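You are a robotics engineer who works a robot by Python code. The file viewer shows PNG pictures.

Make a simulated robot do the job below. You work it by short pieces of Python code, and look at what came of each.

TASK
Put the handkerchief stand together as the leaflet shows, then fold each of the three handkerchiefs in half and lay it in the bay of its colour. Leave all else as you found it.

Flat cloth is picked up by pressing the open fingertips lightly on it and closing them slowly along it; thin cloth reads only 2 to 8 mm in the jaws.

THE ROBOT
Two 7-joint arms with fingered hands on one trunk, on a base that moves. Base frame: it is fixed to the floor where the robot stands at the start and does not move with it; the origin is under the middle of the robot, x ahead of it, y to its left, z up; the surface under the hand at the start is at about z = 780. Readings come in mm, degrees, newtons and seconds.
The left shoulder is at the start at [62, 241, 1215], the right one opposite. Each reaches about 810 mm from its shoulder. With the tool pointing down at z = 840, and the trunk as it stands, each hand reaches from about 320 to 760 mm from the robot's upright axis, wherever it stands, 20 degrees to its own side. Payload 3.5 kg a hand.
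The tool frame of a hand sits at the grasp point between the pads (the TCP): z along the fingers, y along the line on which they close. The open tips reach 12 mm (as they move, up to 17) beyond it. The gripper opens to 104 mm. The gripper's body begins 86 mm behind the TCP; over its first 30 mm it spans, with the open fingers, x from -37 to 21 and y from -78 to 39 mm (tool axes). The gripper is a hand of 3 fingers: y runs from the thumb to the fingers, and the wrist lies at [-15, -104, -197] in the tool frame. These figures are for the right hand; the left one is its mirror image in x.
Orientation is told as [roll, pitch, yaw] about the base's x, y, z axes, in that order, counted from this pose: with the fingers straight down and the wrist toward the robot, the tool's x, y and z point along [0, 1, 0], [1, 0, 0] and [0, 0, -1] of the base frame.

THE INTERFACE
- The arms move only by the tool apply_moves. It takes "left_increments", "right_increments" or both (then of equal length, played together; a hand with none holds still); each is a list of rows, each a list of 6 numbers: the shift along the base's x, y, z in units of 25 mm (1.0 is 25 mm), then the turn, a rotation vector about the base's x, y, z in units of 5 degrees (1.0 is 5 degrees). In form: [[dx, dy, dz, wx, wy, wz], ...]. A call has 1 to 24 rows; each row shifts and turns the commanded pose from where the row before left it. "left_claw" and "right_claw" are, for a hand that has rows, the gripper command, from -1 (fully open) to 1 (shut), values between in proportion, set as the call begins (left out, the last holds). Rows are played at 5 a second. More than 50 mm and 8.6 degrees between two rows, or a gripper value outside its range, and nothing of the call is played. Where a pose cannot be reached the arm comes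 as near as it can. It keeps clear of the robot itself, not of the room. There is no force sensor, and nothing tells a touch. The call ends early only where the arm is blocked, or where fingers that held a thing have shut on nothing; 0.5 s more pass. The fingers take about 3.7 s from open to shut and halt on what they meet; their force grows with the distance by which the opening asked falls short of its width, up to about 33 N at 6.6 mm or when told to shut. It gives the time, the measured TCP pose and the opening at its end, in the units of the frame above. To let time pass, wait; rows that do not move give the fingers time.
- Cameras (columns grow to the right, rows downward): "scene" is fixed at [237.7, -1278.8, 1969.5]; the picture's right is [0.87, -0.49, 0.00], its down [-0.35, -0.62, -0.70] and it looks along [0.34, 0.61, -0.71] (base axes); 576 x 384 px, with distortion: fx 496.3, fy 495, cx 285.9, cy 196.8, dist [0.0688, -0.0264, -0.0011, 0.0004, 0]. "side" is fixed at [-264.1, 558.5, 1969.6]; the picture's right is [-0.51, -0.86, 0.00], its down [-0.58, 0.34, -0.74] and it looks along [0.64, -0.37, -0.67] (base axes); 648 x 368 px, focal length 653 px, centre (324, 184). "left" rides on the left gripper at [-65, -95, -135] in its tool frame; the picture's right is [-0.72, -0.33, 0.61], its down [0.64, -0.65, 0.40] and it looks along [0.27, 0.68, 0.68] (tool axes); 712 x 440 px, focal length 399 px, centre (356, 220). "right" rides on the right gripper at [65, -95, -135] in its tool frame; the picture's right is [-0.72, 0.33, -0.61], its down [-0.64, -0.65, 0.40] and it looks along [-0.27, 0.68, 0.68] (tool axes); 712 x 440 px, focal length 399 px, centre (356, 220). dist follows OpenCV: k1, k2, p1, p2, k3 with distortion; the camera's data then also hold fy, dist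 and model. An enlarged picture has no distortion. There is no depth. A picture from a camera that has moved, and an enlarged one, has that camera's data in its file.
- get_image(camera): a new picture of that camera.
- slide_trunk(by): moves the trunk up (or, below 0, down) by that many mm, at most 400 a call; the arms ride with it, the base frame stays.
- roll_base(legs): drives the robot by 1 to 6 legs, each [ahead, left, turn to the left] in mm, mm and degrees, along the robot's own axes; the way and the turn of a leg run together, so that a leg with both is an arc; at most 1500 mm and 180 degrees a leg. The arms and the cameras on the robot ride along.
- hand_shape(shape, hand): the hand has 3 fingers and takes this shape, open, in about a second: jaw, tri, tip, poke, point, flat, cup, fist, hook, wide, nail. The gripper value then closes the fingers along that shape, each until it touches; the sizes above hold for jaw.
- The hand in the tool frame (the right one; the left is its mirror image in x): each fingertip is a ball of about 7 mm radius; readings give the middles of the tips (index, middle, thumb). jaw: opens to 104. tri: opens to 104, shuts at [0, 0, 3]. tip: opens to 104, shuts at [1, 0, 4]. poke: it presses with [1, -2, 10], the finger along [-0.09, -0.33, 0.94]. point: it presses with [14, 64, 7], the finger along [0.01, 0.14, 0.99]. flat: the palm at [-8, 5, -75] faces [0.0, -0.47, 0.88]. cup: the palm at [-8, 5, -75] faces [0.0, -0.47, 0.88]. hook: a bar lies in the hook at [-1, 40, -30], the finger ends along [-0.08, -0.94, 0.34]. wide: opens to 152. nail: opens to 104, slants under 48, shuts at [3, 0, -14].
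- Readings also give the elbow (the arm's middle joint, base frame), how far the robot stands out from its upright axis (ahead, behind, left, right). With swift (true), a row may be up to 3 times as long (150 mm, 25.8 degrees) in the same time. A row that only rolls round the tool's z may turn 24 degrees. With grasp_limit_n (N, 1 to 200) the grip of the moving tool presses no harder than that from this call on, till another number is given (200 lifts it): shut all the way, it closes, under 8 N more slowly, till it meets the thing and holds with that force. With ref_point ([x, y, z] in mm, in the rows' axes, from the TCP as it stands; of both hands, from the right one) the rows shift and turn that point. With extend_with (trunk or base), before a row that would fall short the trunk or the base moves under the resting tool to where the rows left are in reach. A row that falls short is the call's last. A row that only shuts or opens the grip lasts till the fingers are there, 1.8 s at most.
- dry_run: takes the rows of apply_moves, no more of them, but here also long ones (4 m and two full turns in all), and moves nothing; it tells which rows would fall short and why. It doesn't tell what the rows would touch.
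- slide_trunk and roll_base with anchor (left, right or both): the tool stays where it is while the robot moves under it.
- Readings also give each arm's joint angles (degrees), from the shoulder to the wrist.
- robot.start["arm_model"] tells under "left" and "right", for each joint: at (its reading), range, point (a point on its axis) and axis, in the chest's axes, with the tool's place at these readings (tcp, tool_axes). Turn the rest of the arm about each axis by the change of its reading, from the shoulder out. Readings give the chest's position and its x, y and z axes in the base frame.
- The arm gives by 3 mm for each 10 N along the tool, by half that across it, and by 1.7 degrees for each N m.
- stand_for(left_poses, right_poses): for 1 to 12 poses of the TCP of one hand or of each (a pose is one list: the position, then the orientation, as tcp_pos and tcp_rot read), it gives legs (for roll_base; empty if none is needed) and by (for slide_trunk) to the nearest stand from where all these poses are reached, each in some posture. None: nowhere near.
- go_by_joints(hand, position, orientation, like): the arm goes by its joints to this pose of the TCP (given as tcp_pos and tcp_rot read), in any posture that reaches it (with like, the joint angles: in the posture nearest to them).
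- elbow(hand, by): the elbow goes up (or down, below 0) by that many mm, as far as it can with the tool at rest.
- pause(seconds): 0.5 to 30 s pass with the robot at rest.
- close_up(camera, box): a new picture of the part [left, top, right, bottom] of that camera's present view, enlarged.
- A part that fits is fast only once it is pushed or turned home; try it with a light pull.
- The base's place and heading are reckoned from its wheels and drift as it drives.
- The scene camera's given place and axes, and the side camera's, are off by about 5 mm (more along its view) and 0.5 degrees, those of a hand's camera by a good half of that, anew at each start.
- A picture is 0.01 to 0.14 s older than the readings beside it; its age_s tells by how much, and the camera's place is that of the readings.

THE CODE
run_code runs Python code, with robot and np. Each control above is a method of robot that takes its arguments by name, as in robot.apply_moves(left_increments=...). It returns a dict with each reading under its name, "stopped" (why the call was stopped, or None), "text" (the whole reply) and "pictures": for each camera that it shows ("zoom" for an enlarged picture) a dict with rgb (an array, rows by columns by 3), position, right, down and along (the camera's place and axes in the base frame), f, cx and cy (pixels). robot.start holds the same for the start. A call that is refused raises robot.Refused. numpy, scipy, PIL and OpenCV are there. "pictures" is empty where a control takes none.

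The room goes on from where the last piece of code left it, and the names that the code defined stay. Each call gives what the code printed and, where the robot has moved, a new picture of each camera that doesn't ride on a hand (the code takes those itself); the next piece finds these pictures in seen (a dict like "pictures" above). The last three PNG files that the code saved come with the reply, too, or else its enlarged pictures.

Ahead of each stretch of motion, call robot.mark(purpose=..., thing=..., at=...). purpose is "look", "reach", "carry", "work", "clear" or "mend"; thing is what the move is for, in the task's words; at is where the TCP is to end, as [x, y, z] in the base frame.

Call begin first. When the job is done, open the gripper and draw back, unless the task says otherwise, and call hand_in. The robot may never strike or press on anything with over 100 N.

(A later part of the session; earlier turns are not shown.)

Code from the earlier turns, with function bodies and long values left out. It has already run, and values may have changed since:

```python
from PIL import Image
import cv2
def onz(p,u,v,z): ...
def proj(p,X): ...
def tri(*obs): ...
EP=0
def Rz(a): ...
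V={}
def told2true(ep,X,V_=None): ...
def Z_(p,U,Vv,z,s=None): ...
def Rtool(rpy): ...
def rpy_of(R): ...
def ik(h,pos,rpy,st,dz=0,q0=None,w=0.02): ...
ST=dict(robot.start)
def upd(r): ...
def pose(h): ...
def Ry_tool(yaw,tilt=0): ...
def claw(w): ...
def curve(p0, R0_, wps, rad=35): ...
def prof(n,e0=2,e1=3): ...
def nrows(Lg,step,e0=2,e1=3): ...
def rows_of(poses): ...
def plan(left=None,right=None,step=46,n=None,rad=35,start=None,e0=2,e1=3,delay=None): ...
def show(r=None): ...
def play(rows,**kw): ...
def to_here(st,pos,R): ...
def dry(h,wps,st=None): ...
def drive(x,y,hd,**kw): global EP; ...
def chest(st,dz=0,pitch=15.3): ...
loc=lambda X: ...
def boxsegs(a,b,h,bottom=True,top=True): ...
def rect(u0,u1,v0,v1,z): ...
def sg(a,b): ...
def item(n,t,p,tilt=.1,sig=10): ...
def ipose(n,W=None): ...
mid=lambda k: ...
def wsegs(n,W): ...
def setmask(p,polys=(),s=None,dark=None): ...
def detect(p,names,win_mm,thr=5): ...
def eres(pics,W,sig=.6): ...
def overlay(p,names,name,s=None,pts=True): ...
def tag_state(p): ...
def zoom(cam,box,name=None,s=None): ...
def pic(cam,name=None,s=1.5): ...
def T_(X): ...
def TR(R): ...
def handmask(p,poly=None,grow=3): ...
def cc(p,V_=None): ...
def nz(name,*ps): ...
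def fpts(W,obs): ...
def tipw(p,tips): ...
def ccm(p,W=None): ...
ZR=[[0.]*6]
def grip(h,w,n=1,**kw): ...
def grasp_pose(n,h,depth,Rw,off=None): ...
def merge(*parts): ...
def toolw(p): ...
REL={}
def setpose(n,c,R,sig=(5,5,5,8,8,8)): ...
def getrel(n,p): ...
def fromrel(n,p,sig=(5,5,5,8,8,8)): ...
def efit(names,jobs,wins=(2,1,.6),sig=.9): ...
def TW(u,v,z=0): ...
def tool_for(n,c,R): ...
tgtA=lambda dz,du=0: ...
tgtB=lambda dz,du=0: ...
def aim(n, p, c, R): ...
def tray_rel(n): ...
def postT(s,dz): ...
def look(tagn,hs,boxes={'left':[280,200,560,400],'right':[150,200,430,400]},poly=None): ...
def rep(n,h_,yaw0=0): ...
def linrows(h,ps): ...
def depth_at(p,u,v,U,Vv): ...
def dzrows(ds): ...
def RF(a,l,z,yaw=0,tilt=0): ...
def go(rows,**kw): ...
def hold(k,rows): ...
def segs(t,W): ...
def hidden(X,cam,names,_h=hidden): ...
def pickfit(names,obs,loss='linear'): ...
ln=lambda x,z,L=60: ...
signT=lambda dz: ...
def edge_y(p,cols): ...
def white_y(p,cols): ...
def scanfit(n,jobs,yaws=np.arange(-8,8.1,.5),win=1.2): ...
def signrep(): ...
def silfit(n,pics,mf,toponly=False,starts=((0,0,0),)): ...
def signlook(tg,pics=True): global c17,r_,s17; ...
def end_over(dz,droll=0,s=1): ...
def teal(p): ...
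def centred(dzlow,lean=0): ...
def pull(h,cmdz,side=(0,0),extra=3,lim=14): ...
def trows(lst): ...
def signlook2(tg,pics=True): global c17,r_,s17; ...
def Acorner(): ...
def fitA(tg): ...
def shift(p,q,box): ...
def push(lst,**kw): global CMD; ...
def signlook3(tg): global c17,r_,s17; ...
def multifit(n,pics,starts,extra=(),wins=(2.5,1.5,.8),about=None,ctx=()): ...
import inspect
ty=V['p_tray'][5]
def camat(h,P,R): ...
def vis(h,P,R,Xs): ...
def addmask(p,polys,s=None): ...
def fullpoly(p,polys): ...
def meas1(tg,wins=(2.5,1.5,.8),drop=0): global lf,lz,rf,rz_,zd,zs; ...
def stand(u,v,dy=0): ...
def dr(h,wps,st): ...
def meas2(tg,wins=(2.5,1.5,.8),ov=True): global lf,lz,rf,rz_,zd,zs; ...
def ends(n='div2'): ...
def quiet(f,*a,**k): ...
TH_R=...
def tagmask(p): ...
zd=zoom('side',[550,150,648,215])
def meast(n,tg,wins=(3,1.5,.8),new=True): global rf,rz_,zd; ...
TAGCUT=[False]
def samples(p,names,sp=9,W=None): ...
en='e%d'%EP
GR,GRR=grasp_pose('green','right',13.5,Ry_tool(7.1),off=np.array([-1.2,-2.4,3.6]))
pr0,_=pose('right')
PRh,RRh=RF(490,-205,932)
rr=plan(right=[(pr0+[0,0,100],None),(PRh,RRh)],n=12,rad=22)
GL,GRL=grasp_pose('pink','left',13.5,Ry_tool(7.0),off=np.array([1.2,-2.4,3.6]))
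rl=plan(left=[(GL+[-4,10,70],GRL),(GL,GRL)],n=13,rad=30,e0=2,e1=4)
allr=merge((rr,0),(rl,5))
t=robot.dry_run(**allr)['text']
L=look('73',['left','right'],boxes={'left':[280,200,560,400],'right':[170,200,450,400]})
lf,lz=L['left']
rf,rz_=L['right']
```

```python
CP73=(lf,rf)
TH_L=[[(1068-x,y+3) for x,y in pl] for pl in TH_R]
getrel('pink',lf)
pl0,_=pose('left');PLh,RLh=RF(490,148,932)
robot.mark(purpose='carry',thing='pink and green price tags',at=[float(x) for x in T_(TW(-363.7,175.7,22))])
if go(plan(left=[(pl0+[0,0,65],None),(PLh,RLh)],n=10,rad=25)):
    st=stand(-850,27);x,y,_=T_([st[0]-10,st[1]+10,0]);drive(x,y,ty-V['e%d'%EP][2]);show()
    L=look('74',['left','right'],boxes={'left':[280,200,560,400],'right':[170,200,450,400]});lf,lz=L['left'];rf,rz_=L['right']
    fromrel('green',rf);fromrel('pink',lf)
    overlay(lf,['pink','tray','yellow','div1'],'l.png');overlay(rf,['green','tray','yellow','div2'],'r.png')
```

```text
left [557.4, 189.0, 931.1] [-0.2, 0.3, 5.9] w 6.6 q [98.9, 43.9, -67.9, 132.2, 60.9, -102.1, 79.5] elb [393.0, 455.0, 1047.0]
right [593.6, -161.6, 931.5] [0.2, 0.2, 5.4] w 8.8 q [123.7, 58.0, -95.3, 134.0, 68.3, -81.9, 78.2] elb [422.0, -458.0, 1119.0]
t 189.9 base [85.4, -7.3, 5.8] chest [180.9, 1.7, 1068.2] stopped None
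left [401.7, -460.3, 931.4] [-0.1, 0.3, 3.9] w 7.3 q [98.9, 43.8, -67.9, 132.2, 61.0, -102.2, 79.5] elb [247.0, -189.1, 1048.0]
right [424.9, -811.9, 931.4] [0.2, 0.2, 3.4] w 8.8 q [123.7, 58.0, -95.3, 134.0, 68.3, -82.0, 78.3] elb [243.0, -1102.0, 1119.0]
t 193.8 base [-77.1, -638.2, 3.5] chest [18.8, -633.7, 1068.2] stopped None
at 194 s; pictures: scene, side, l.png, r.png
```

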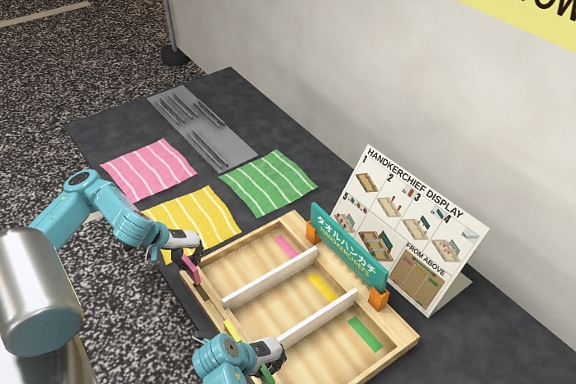

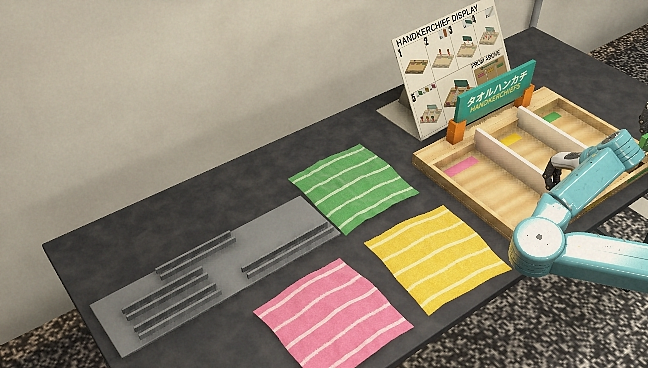

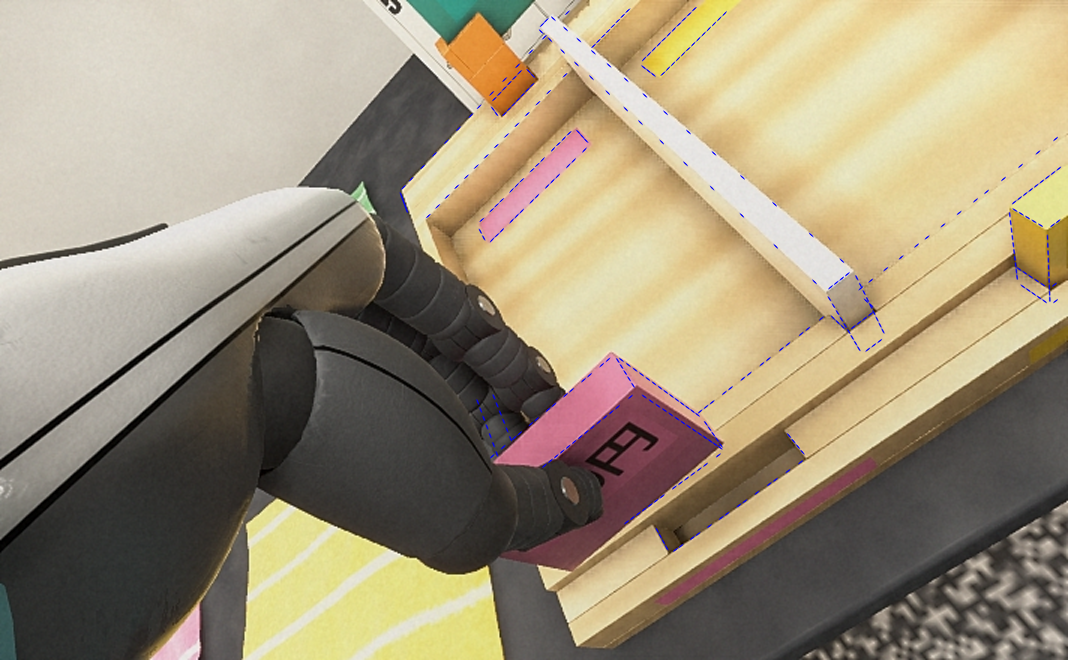

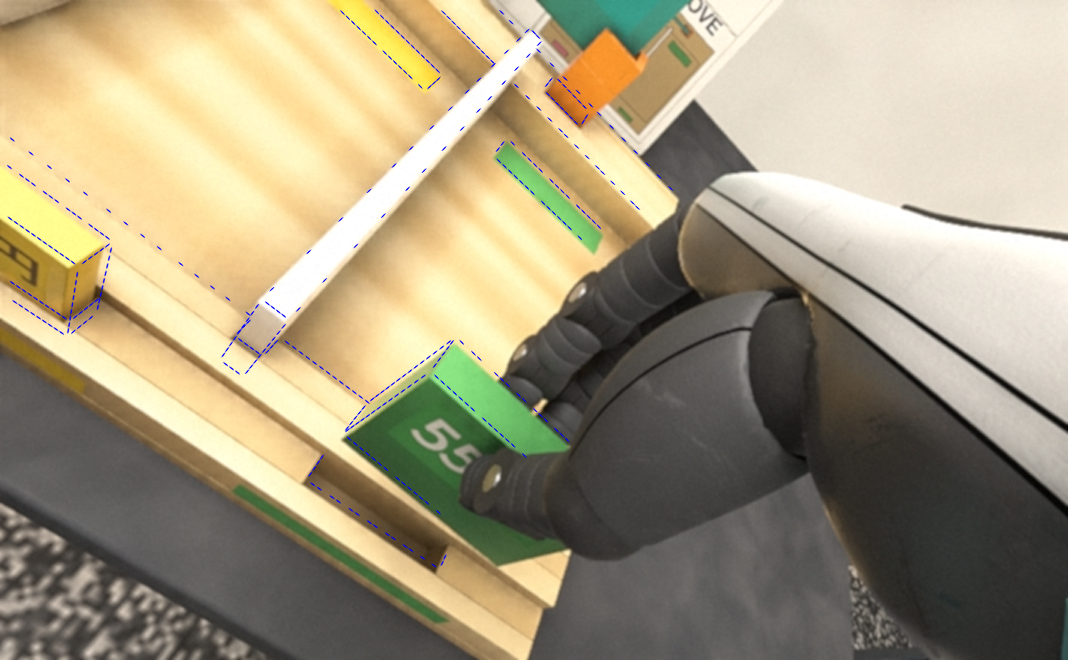

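```python
en='e%d'%EP
for p in(rf,rz_,lf,lz):tagmask(p)
V['d_tray'][12]=-363.7;V['d_tray'][13]=15.6
efit([en,'p_green','p_pink'],[(lf,['tray','div1','pink']),(rf,['tray','div2','green']),(lz,['tray','pink']),(rz_,['tray','green'])],wins=(5,3,2))
efit([en,'p_green','p_pink','n_l74','n_r74'],[(lf,['tray','div1','pink']),(rf,['tray','div2','green']),(lz,['tray','pink']),(rz_,['tray','green'])],wins=(1.5,.8))
rep('pink',62.5);rep('green',62.5);print(getrel('pink',lf),getrel('green',rf))
overlay(lz,['pink','tray'],'l.png');overlay(rz_,['green','tray'],'r.png')
PL,RL=aim('pink',lf,TW(-363.7,175.7,62.5+5),Rz(ty));PR,RR=aim('green',rf,TW(-363.7,-175.7,62.5+5),Rz(ty));print(PL,rpy_of(RL),PR,rpy_of(RR))
```

```text
n [202, 199, 129, 136] med [0.26, 0.32, 0.21, 0.18]
e8 [ 12.19 -25.05   1.77] [0.03 0.12 0.01]
p_green [ 440.35 -823.54  940.11    0.19    0.36    2.42] [0.38 0.1  0.48 0.12 0.15 0.15]
p_pink [ 404.57 -470.59  940.77   -0.51   -0.27    9.86] [0.35 0.16 0.48 0.11 0.14 0.15]
n [204, 188, 129, 136] med [0.15, 0.22, 0.2, 0.15]
e8 [ 11.96 -24.56   1.71] [0.34 0.71 0.07]
p_green [ 440.19 -823.76  940.11    0.37    0.32    2.44] [0.39 0.2  0.53 0.11 0.15 0.15]
p_pink [ 404.4  -470.34  940.42   -0.64   -0.39    9.77] [0.36 0.23 0.54 0.11 0.15 0.15]
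n_l74 [-0.14  0.16 -0.28 -0.02 -0.13 -0.01] [0.38 0.35 0.23 0.07 0.04 0.07]
n_r74 [ 0.14 -0.16  0.13 -0.01 -0.07 -0.02] [0.38 0.35 0.23 0.07 0.04 0.07]
pink top [-374.36  187.95  119.3 ] bottom [-373.89  187.28   56.8 ] rot [-0.63 -0.41  4.01]
green top [-374.23 -167.27  118.97] bottom [-374.55 -166.85   56.48] rot [ 0.38  0.3  -3.32]
(array([ 0.46, -3.64, -9.35]), array([[ 0.07,  1.  ,  0.01],
       [ 1.  , -0.07, -0.01],
       [-0.01,  0.01, -1.  ]])) (array([-2.03, -2.  , -8.6 ]), array([[-0.05,  1.  , -0.  ],
       [ 1.  ,  0.05,  0.  ],
       [ 0.  , -0.  , -1.  ]]))
[ 413.09 -471.93  879.57] [ 0.52  0.73 -0.1 ] [ 435.91 -819.52  879.92] [-0.19 -0.1   6.72]
at 194 s; pictures: l.png, r.png
```

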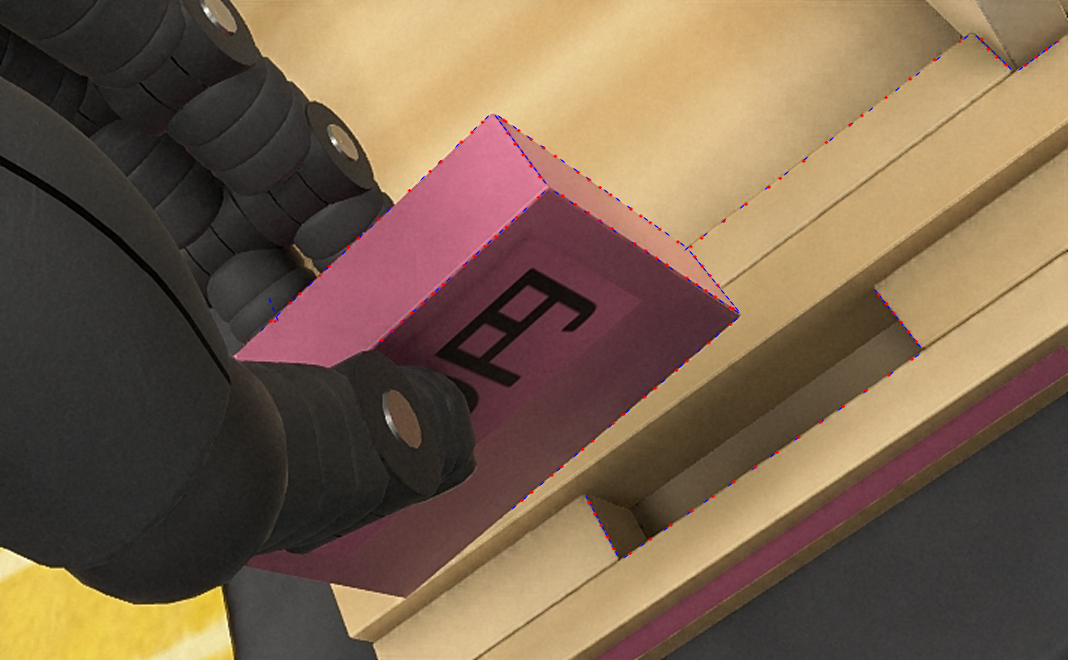

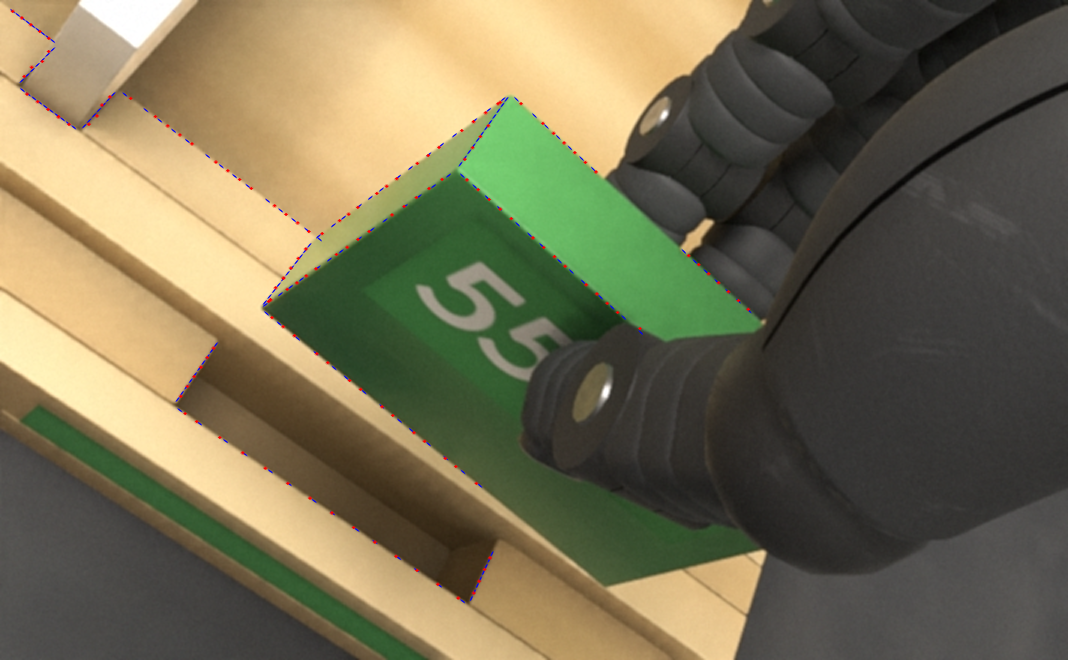

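```python
robot.mark(purpose='carry',thing='pink and green price tags',at=[float(x) for x in PL])
go(plan(left=[(PL+[0,0,15],RL),(PL,RL)],right=[(PR+[0,0,15],RR),(PR,RR)],n=7,e0=2,e1=3,rad=10))
def meast2(tg,wins=(2.5,1.5,.8)):
    global rf,rz_,lf,lz
    L=look(tg,['left','right'],boxes={'left':[280,200,560,400],'right':[170,200,450,400]});lf,lz=L['left'];rf,rz_=L['right']
    for p in(rf,rz_,lf,lz):tagmask(p)
    s=(2,2,.6,3,3,3) if TAGCUT[0] else (5,5,5,8,8,8)
    fromrel('green',rf,s);fromrel('pink',lf,s)
    quiet(efit,['p_green','p_pink','n_l'+tg,'n_r'+tg],[(lf,['tray','div1','pink']),(rf,['tray','div2','green']),(lz,['tray','pink']),(rz_,['tray','green'])],wins=wins)
    print(V['n_l'+tg],V['n_r'+tg])
    rep('pink',62.5);rep('green',62.5);getrel('pink',lf);getrel('green',rf)
    overlay(lz,['pink','tray'],'l.png');overlay(rz_,['green','tray'],'r.png')
meast2('75')
```

```text
left [412.8, -472.3, 879.9] [0.2, 0.7, 0.1] w 7.3 q [92.5, 43.1, -72.5, 130.5, 52.3, -95.8, 76.3] elb [246.0, -193.0, 1019.0]
right [435.8, -819.7, 880.0] [-0.1, -0.1, 6.6] w 8.8 q [116.0, 60.3, -98.8, 133.5, 58.4, -75.3, 75.4] elb [239.0, -1110.0, 1091.0]
t 195.6 base [-77.2, -638.5, 3.5] chest [18.5, -634.0, 1068.3] stopped None
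[-0.13  0.   -0.33 -0.02 -0.14 -0.01] [-0.02 -0.1   0.36 -0.03 -0.1  -0.02]
pink top [-364.22  175.45   67.96] bottom [-364.18  175.12    5.46] rot [-0.3  -0.04  0.22]
green top [-364.02 -175.71   67.68] bottom [-364.07 -175.51    5.18] rot [ 0.18  0.05 -0.13]
at 196 s; pictures: scene, side, l.png, r.png
```

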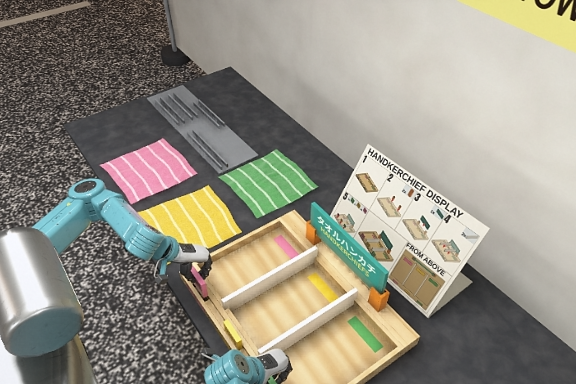

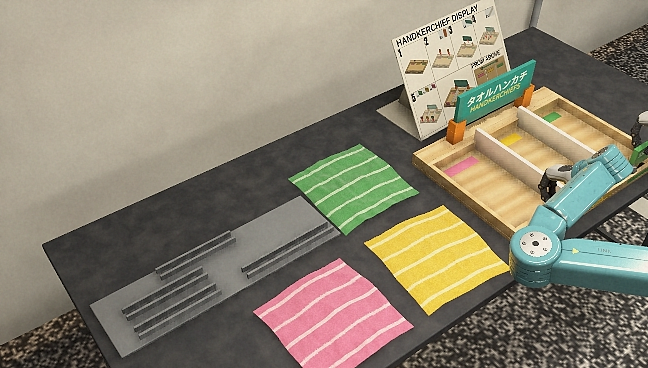

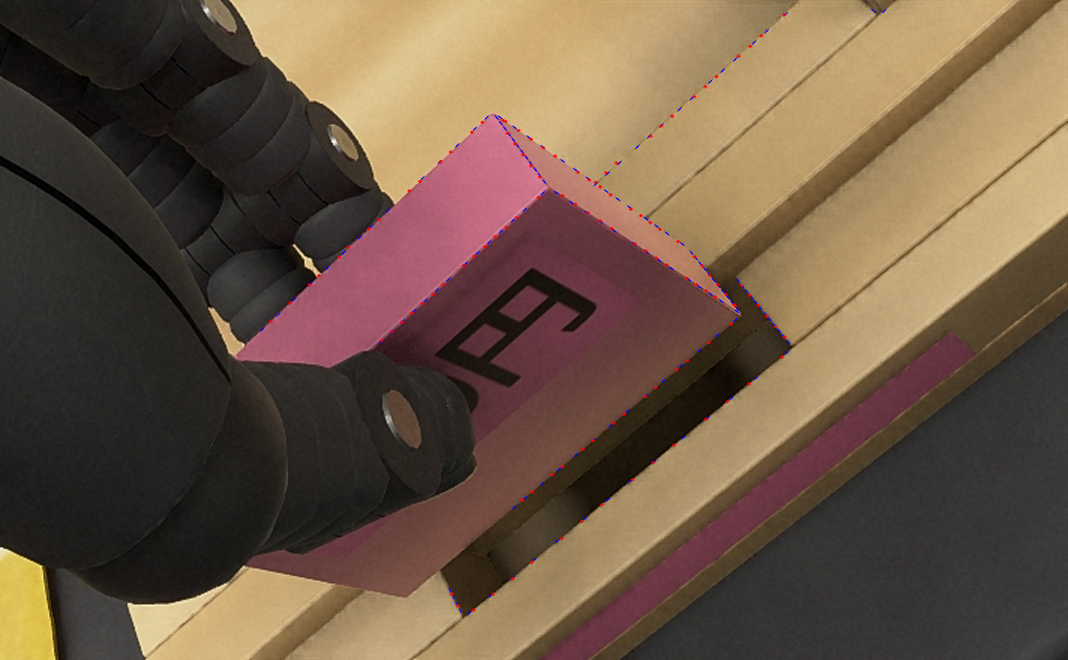

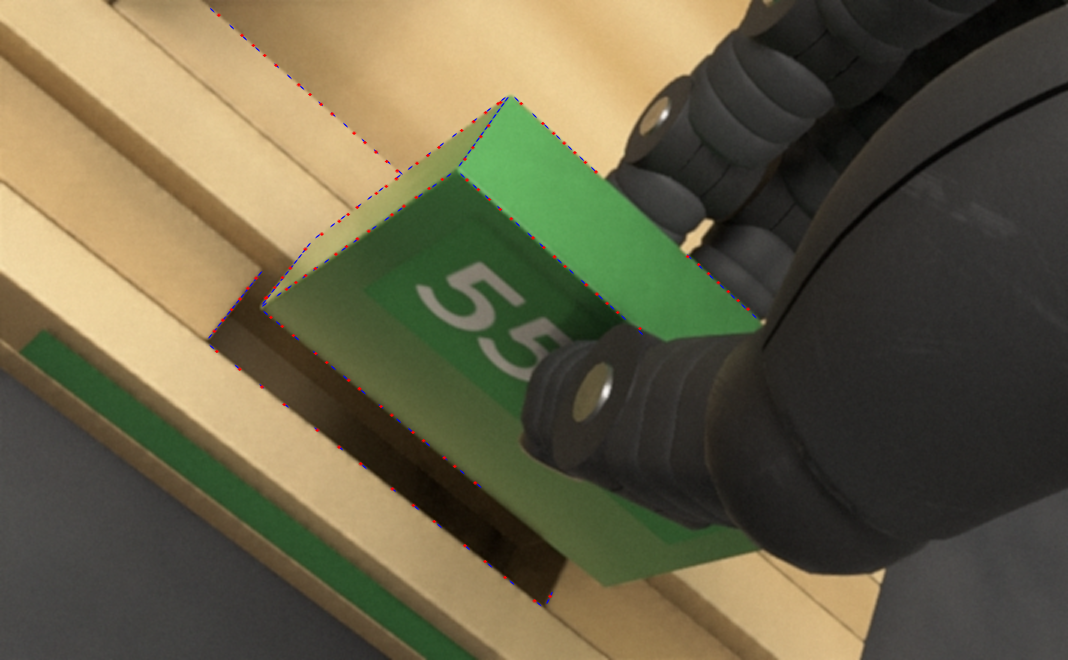

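```python
zl,zr=ST['left_tcp_pos'][2],ST['right_tcp_pos'][2]
robot.mark(purpose='work',thing='pink and green price tags',at=[float(x) for x in np.r_[ST['left_tcp_pos'][:2],zl-36]])
ds=[-2.5,-4,-5,-6,-6.5,-6,-5,-4,-3,-2]
a=[[0,0,d] for d in ds];b=[[0,0,d] for d in ds];a[0][:2]=[.3,.4];b[0][:2]=[.2,0]
go({'left_increments':trows(a),'right_increments':trows(b)},grasp_limit_n=22)
CL=zl+sum(ds);CR=zr+sum(ds);print('cmd',CL,CR)
TAGCUT[0]=True
meast2('76')
```

```text
left [413.4, -472.9, 842.6] [0.1, 0.3, -0.2] w 5.2 q [87.2, 43.7, -75.8, 130.1, 45.0, -91.9, 76.6] elb [238.0, -191.0, 999.0]
right [436.5, -820.0, 842.6] [-0.1, -0.6, 6.5] w 7.7 q [110.8, 59.8, -102.5, 133.0, 49.8, -72.1, 78.6] elb [242.0, -1108.0, 1076.0]
t 197.9 base [-77.2, -638.5, 3.5] chest [16.2, -634.4, 1070.6] stopped None
cmd 835.9 836.0
[-0.03  0.01 -0.27 -0.   -0.18 -0.02] [ 0.08 -0.1   0.45 -0.06 -0.03  0.05]
pink top [-362.77  176.47   30.89] bottom [-362.1   176.4   -31.61] rot [-0.08 -0.61  1.11]
green top [-362.21 -176.25   29.91] bottom [-360.68 -176.57  -32.58] rot [-0.31 -1.4   1.  ]
at 198 s; pictures: scene, side, l.png, r.png
```

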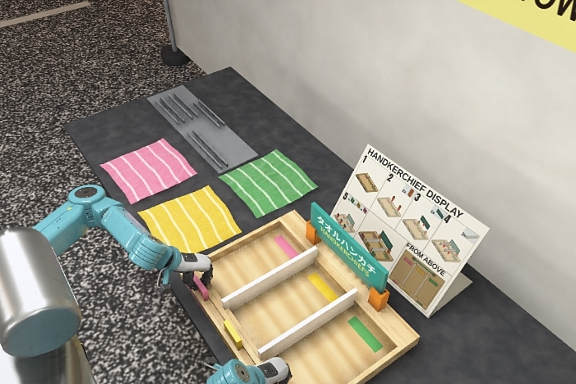

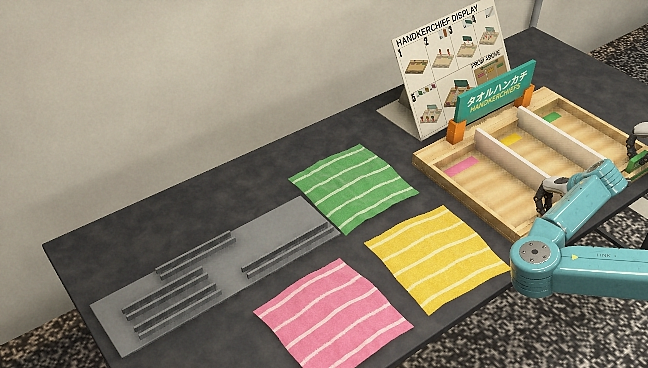

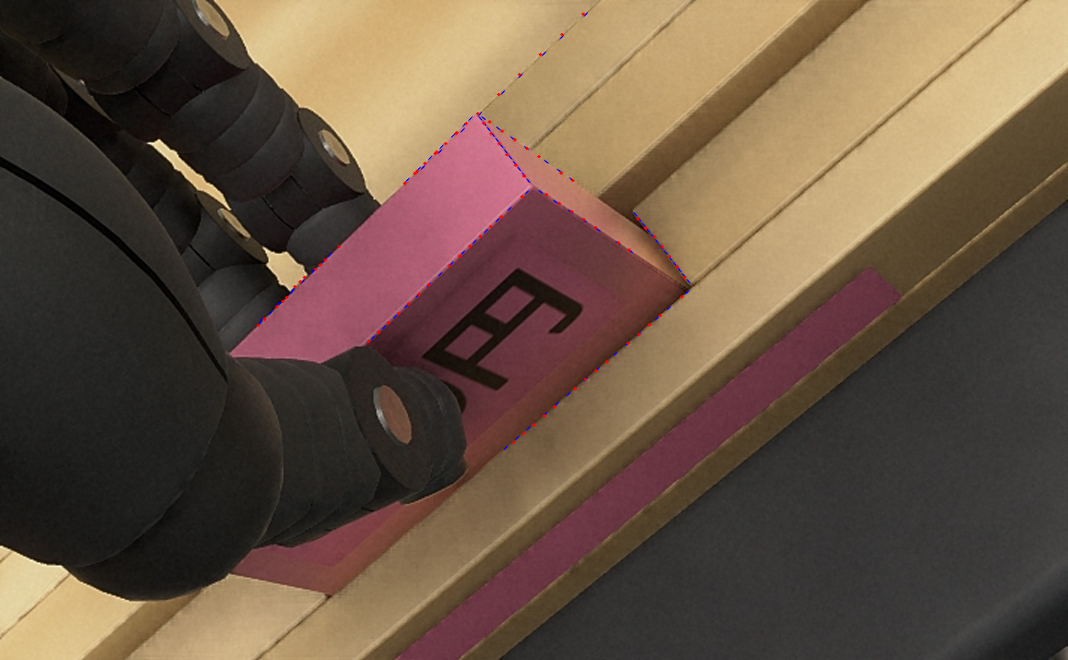

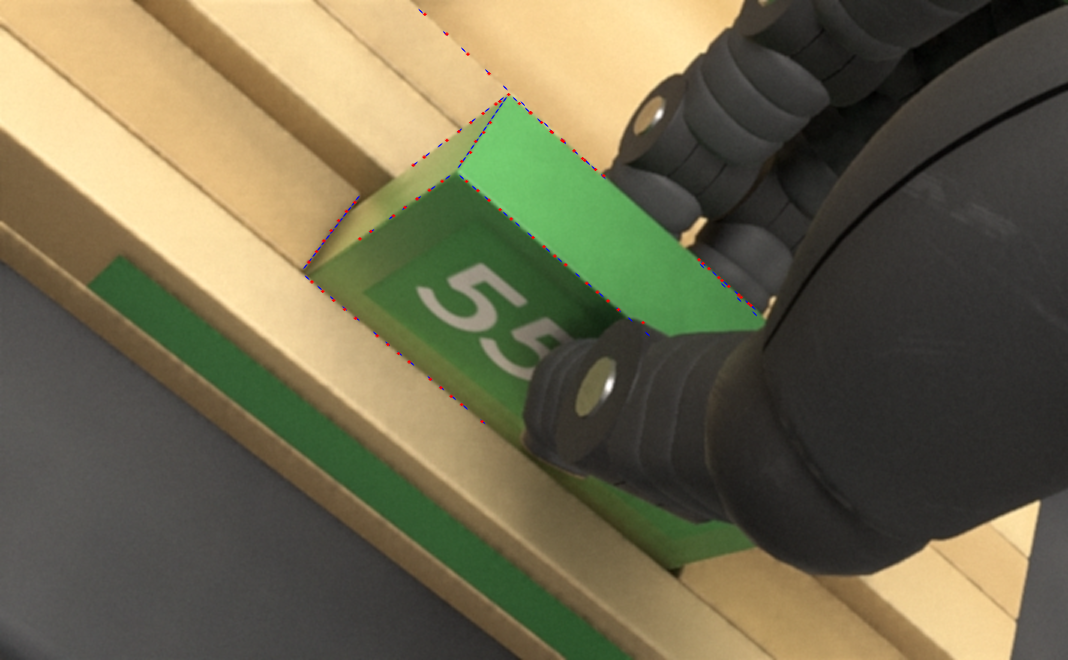

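```python
t70=told2true(6,[433.7,-632.7,843.5]);R70=Rz(V['e6'][2])@Rtool([-0.6,1.8,-0.4])
q=cc(zd)
def onplane(q,U,Vv,P0,n,s=2):
    X=onz(q,U/s,Vv/s,800.);d=X-q['position'];return q['position']+d*((P0-q['position'])@n)/(d@n)
for U,Vv in[(745,480),(790,440),(850,380),(880,355),(925,320),(935,200),(1000,190),(610,400),(585,350),(570,240),(590,150),(615,60)]:
    print((U,Vv),(R70.T@(onplane(q,U,Vv,t70,R70[:,0])-t70)).round(0))
cy_=zoom('side',[350,190,530,325],'d.png',2);cp_=zoom('scene',[90,125,330,275],'s.png',2)
cg_=zoom('side',[240,130,440,368],'d2.png',2)
```

```text
(745, 480) [ -0. -17.  12.]
(790, 440) [  0. -24.  -5.]
(850, 380) [ -0. -32. -29.]
(880, 355) [ -0. -37. -40.]
(925, 320) [ -0. -44. -55.]
(935, 200) [ -0. -37. -84.]
(1000, 190) [  0. -50. -96.]
(610, 400) [ 0. 21. 16.]
(585, 350) [-0. 31.  8.]
(570, 240) [ -0.  42. -16.]
(590, 150) [  0.  44. -41.]
(615, 60) [ -0.  45. -66.]
at 198 s; pictures: d.png, s.png, d2.png
```

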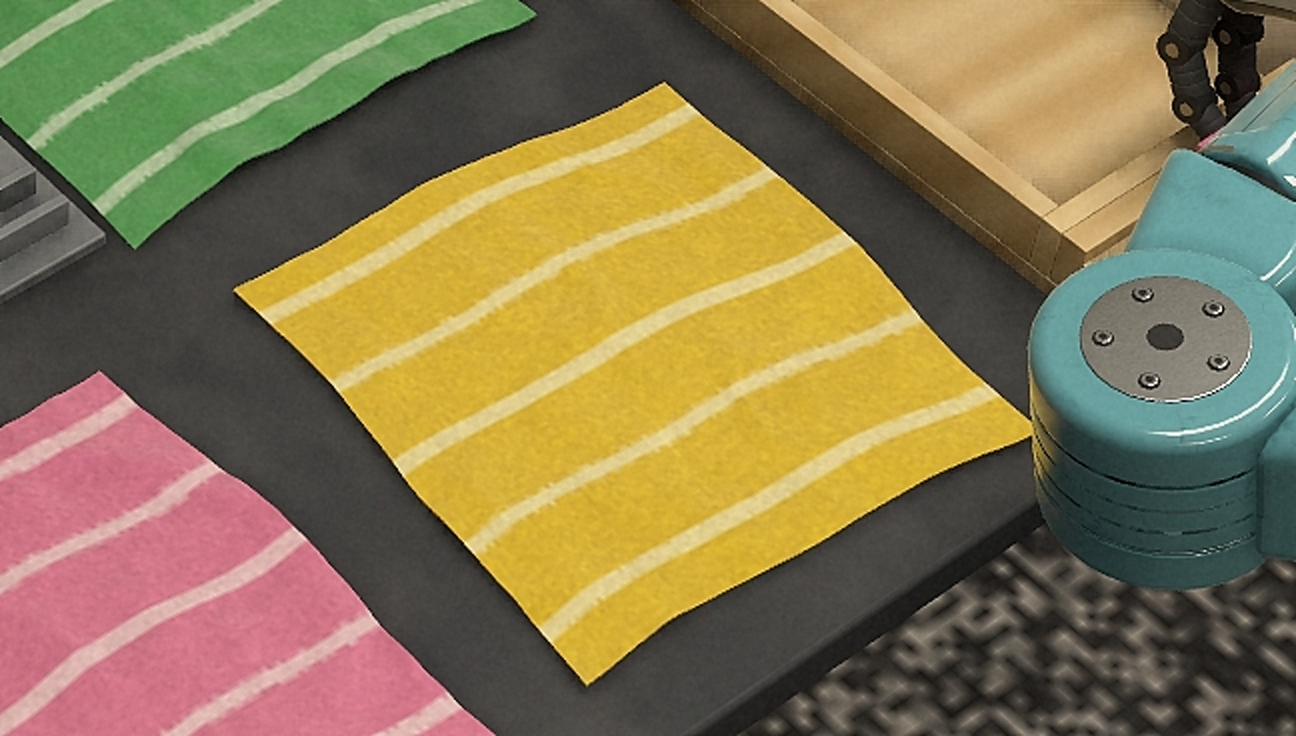

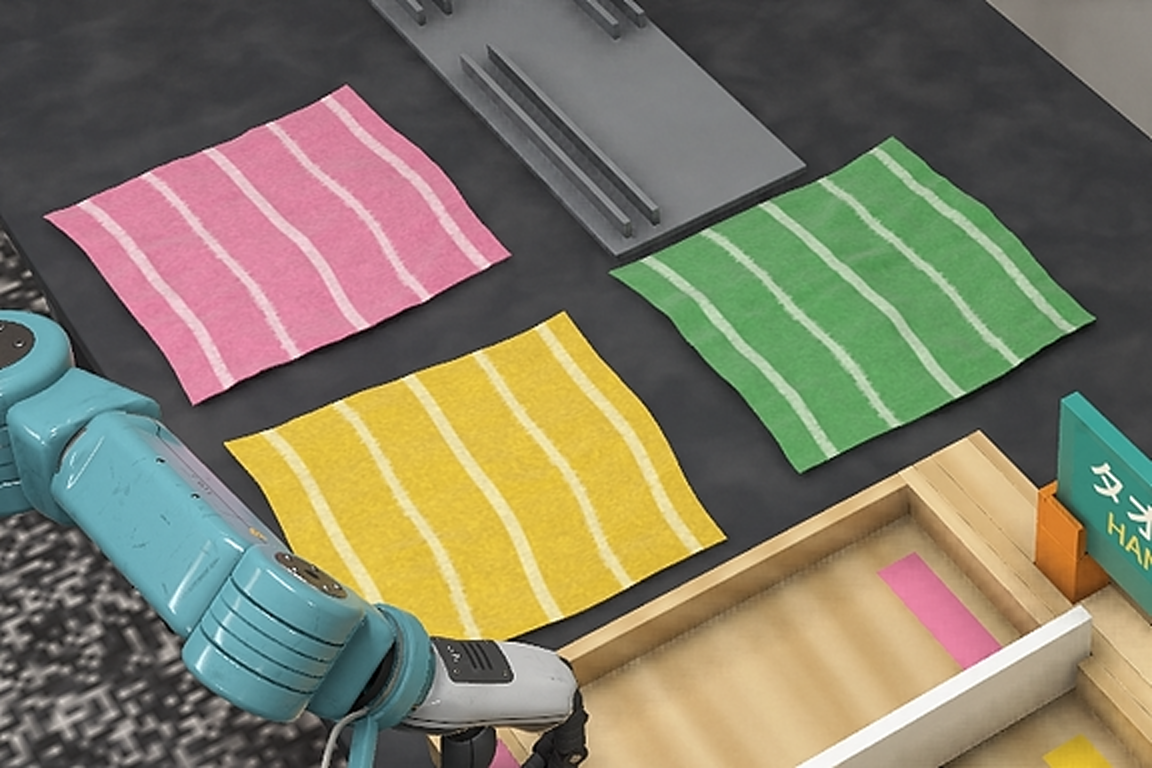

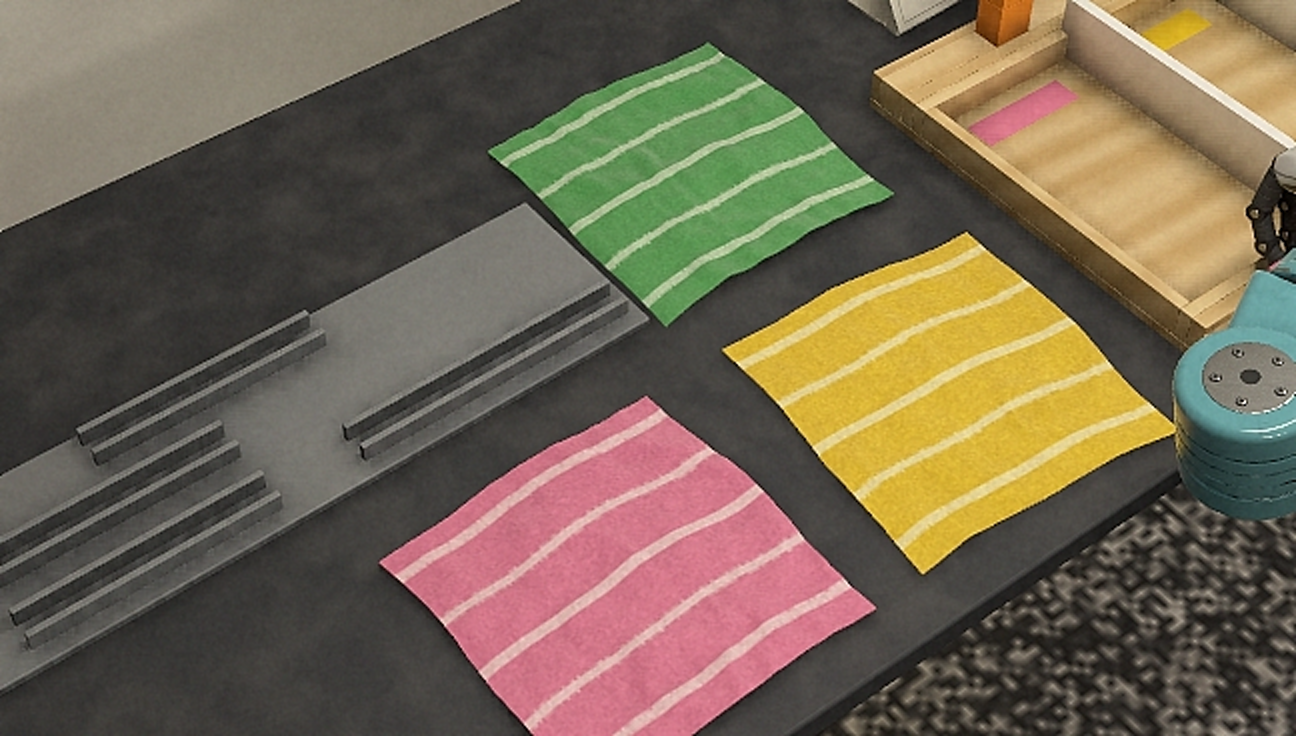

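```python
def T2(a,b): 
    r=tri((cc(a[0]),a[1]/2,a[2]/2),(cc(b[0]),b[1]/2,b[2]/2));return r
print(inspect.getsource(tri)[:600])
C={}
C['yellow']=[T2((cp_,565,311),(cy_,233,291)),T2((cp_,727,539),(cy_,666,82)),T2((cp_,224,442),(cy_,588,686))]
C['green']=[T2((cp_,893,136),(cg_,488,152)),T2((cp_,1097,320),(cg_,710,42)),T2((cp_,800,473),(cg_,894,194)),T2((cp_,610,272),(cg_,666,327))]
C['pink']=[T2((cp_,346,84),(cg_,379,564)),T2((cp_,512,256),(cg_,648,395)),T2((cp_,194,406),(cg_,877,607))]
for k,v in C.items():print(k,v)
print(Z_(cy_,1034,436,785),Z_(cp_,44,217,785))
def ortho(p,x0,x1,y0,y1,z,s=2):
    xs=np.arange(x1,x0,-1/s);ys=np.arange(y1,y0,-1/s);X,Y=np.meshgrid(xs,ys,indexing='ij')
    uv=proj(cc(p),np.c_[X.ravel(),Y.ravel(),np.full(X.size,z)]).reshape(*X.shape,2).astype(np.float32)-.5
    return cv2.remap(np.asarray(p['rgb']).astype(np.uint8),uv[...,0],uv[...,1],cv2.INTER_CUBIC)
a=ortho(cp_,300,960,-350,280,785,1.2);b=ortho(cg_,300,960,-350,280,785,1.2)
Image.fromarray(np.hstack([a,b])).save('o.png')
Image.fromarray((a//2+b//2)).resize((1134,1188)).save('o2.png')
```

```text
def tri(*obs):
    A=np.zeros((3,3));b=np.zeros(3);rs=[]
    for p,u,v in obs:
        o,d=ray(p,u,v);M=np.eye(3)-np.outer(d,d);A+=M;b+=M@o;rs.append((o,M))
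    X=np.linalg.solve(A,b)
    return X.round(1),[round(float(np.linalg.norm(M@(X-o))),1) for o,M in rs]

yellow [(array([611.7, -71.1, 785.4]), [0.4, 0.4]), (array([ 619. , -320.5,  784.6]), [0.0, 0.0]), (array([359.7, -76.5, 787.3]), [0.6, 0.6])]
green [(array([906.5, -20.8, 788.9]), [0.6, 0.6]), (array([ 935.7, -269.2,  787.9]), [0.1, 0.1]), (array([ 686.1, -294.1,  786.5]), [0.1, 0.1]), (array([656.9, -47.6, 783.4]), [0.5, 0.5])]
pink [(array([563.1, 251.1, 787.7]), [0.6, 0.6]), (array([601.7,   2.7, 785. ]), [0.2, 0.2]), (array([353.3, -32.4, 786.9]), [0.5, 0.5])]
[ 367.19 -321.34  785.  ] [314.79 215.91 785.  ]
at 198 s; pictures: o.png, o2.png
```

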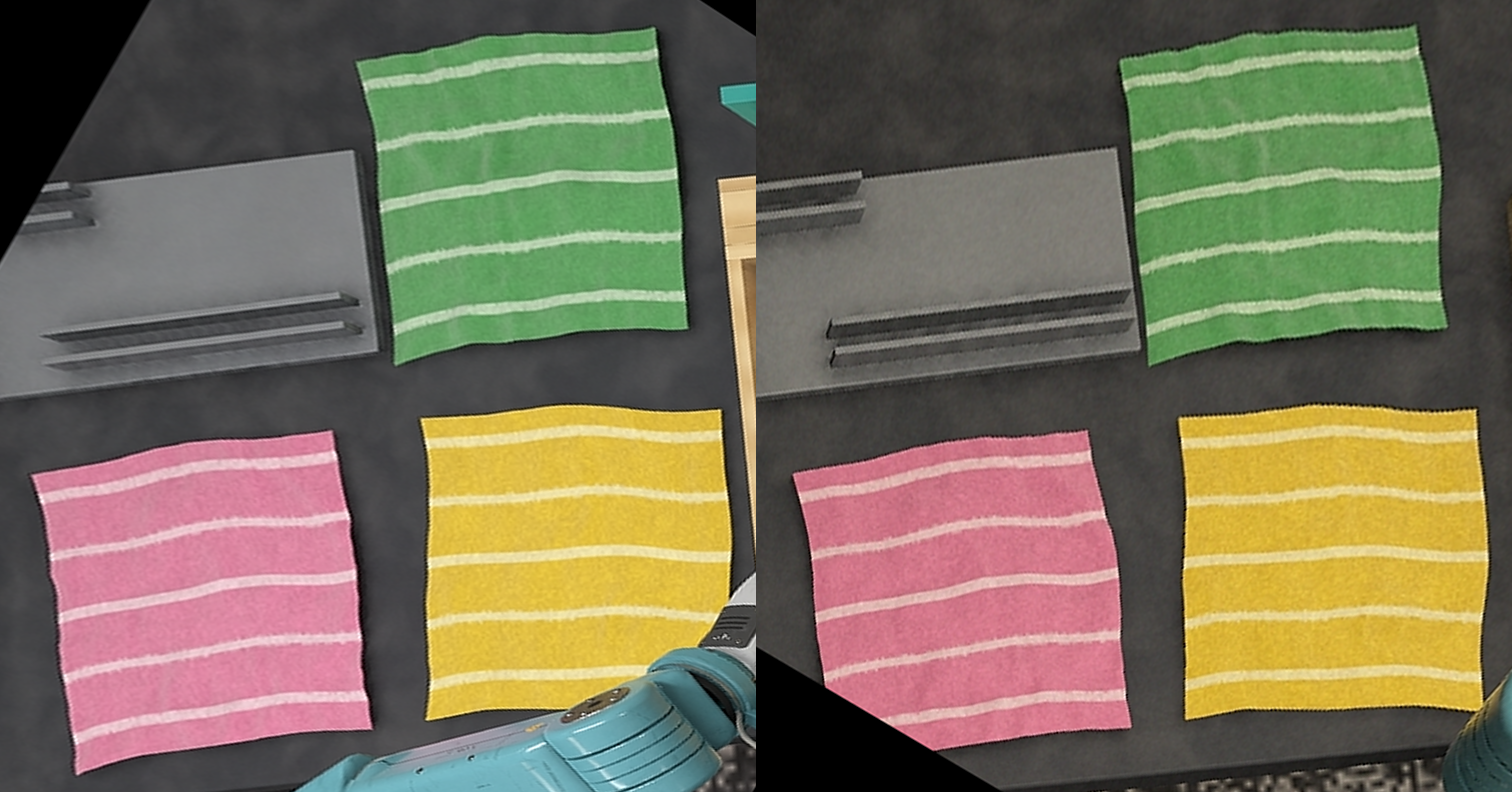

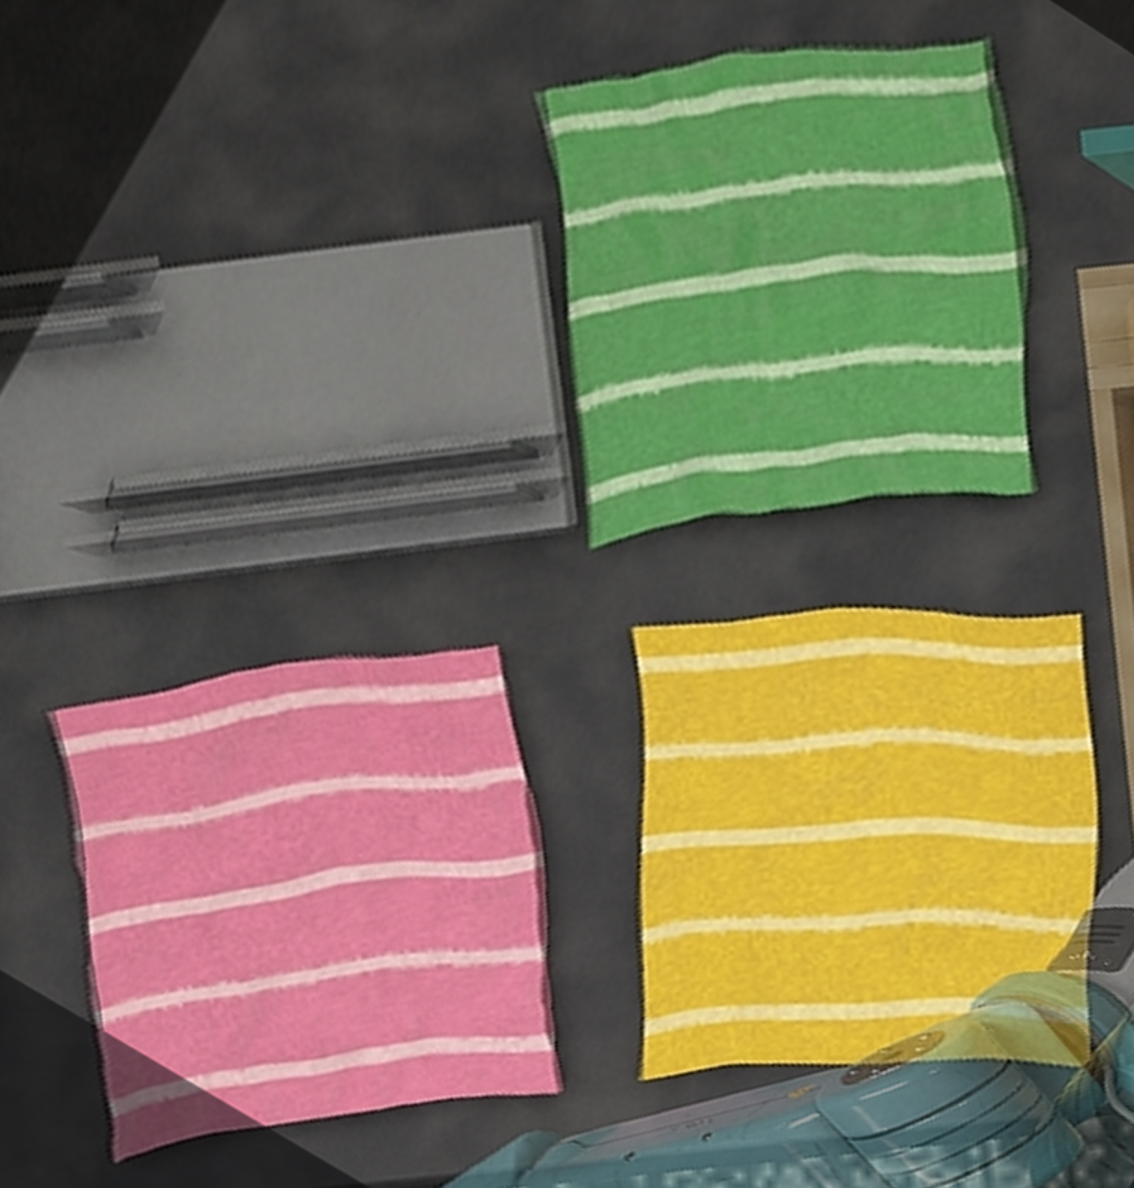

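```python
CLO={'yellow':(np.array([489.9,-198.8]),1.5),'green':(np.array([796.3,-157.9]),6.3),'pink':(np.array([458.2,109.3]),8.5)}
pl0,_=pose('left');pr0,_=pose('right')
for name,(aL,aR) in {'Lfar':(585,385),'Rfar':(385,585)}.items():
    rl=plan(left=[(pl0+[0,0,50],None),(RF(aL,0,895,-94)[0],RF(aL,0,895,-94)[1])],right=[(pr0+[0,0,50],None),RF(aR,0,895,86)],n=16,rad=20)
    print(name,robot.dry_run(**rl)['text'][:500])
    for z in (792,985):
        rl=plan(left=[(pl0+[0,0,50],None),RF(aL,0,895,-94),RF(aL,0,z,-90)],right=[(pr0+[0,0,50],None),RF(aR,0,895,86),RF(aR,0,z,90)],n=24,rad=20)
        print(name,z,robot.dry_run(**rl)['text'][:400])
```

```text
Lfar every row is in reach
left fingertips at the last pose, as now bent (base frame): [[503.0, -611.0, 884.0], [521.0, -609.0, 885.0], [508.0, -587.0, 885.0]]
right fingertips at the last pose, as now bent (base frame): [[300.0, -606.0, 885.0], [317.0, -606.0, 884.0], [307.0, -629.0, 885.0]]
Lfar 792 every row is in reach
left fingertips at the last pose, as now bent (base frame): [[504.0, -611.0, 780.0], [522.0, -608.0, 781.0], [507.0, -587.0, 782.0]]
right fingertips at the last pose, as now bent (base frame): [[299.0, -605.0, 782.0], [316.0, -604.0, 781.0], [307.0, -628.0, 782.0]]
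Lfar 985 every row is in reach
left fingertips at the last pose, as now bent (base frame): [[503.0, -610.0, 973.0], [520.0, -607.0, 974.0], [506.0, -586.0, 975.0]]
right fingertips at the last pose, as now bent (base frame): [[299.0, -606.0, 975.0], [316.0, -605.0, 974.0], [308.0, -628.0, 975.0]]
Rfar every row is in reach
left fingertips at the last pose, as now bent (base frame): [[302.0, -623.0, 884.0], [320.0, -621.0, 885.0], [308.0, -599.0, 885.0]]
right fingertips at the last pose, as now bent (base frame): [[499.0, -593.0, 885.0], [516.0, -593.0, 884.0], [506.0, -616.0, 885.0]]
Rfar 792 every row is in reach
left fingertips at the last pose, as now bent (base frame): [[304.0, -623.0, 780.0], [322.0, -619.0, 781.0], [308.0, -598.0, 782.0]]
right fingertips at the last pose, as now bent (base frame): [[498.0, -594.0, 782.0], [515.0, -593.0, 781.0], [506.0, -617.0, 782.0]]
Rfar 985 every row is in reach
left fingertips at the last pose, as now bent (base frame): [[304.0, -622.0, 973.0], [321.0, -619.0, 974.0], [307.0, -598.0, 975.0]]
right fingertips at the last pose, as now bent (base frame): [[498.0, -594.0, 975.0], [515.0, -593.0, 974.0], [506.0, -617.0, 975.0]]
at 198 s; pictures: scene, side
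```

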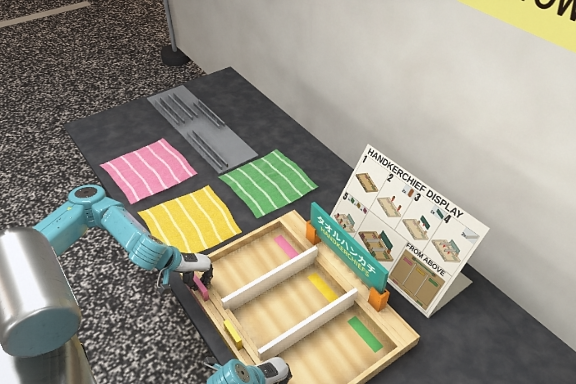

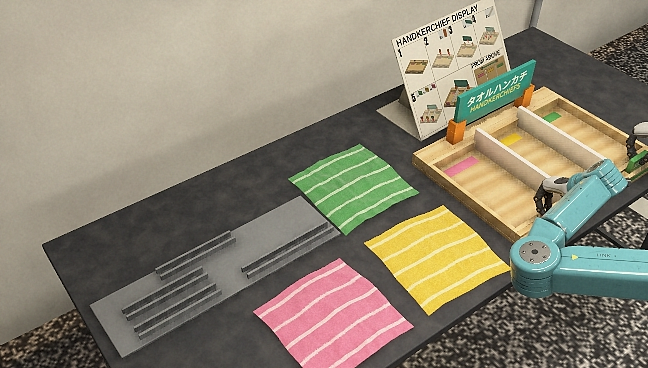

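```python
ul=ST['left_tcp_pos'][2]-CL+1.8;ur=ST['right_tcp_pos'][2]-CR+1.8
go({'left_increments':dzrows([ul*.5,ul*.35,ul*.15]),'right_increments':dzrows([ur*.5,ur*.35,ur*.15])},grasp_limit_n=14)
meast2('77')
```

```text
left [413.3, -471.8, 843.6] [0.3, 0.9, 0.0] w 6.6 q [87.5, 43.7, -75.5, 130.1, 45.9, -92.6, 76.5] elb [239.0, -191.0, 1000.0]
right [435.9, -819.9, 843.8] [-0.1, -0.1, 6.6] w 7.7 q [111.1, 59.9, -102.2, 133.2, 50.9, -72.5, 78.2] elb [242.0, -1108.0, 1077.0]
t 198.9 base [-77.2, -638.5, 3.5] chest [18.0, -634.1, 1070.0] stopped None
[-0.13  0.13 -0.49 -0.02 -0.13 -0.06] [ 0.03 -0.08  0.65 -0.19  0.    0.04]
pink top [-363.95  176.13   31.71] bottom [-363.2   175.88  -30.78] rot [-0.23 -0.68  0.22]
green top [-363.39 -176.07   30.62] bottom [-360.74 -176.87  -31.82] rot [-0.74 -2.42  0.52]
at 199 s; pictures: scene, side, l.png, r.png
```

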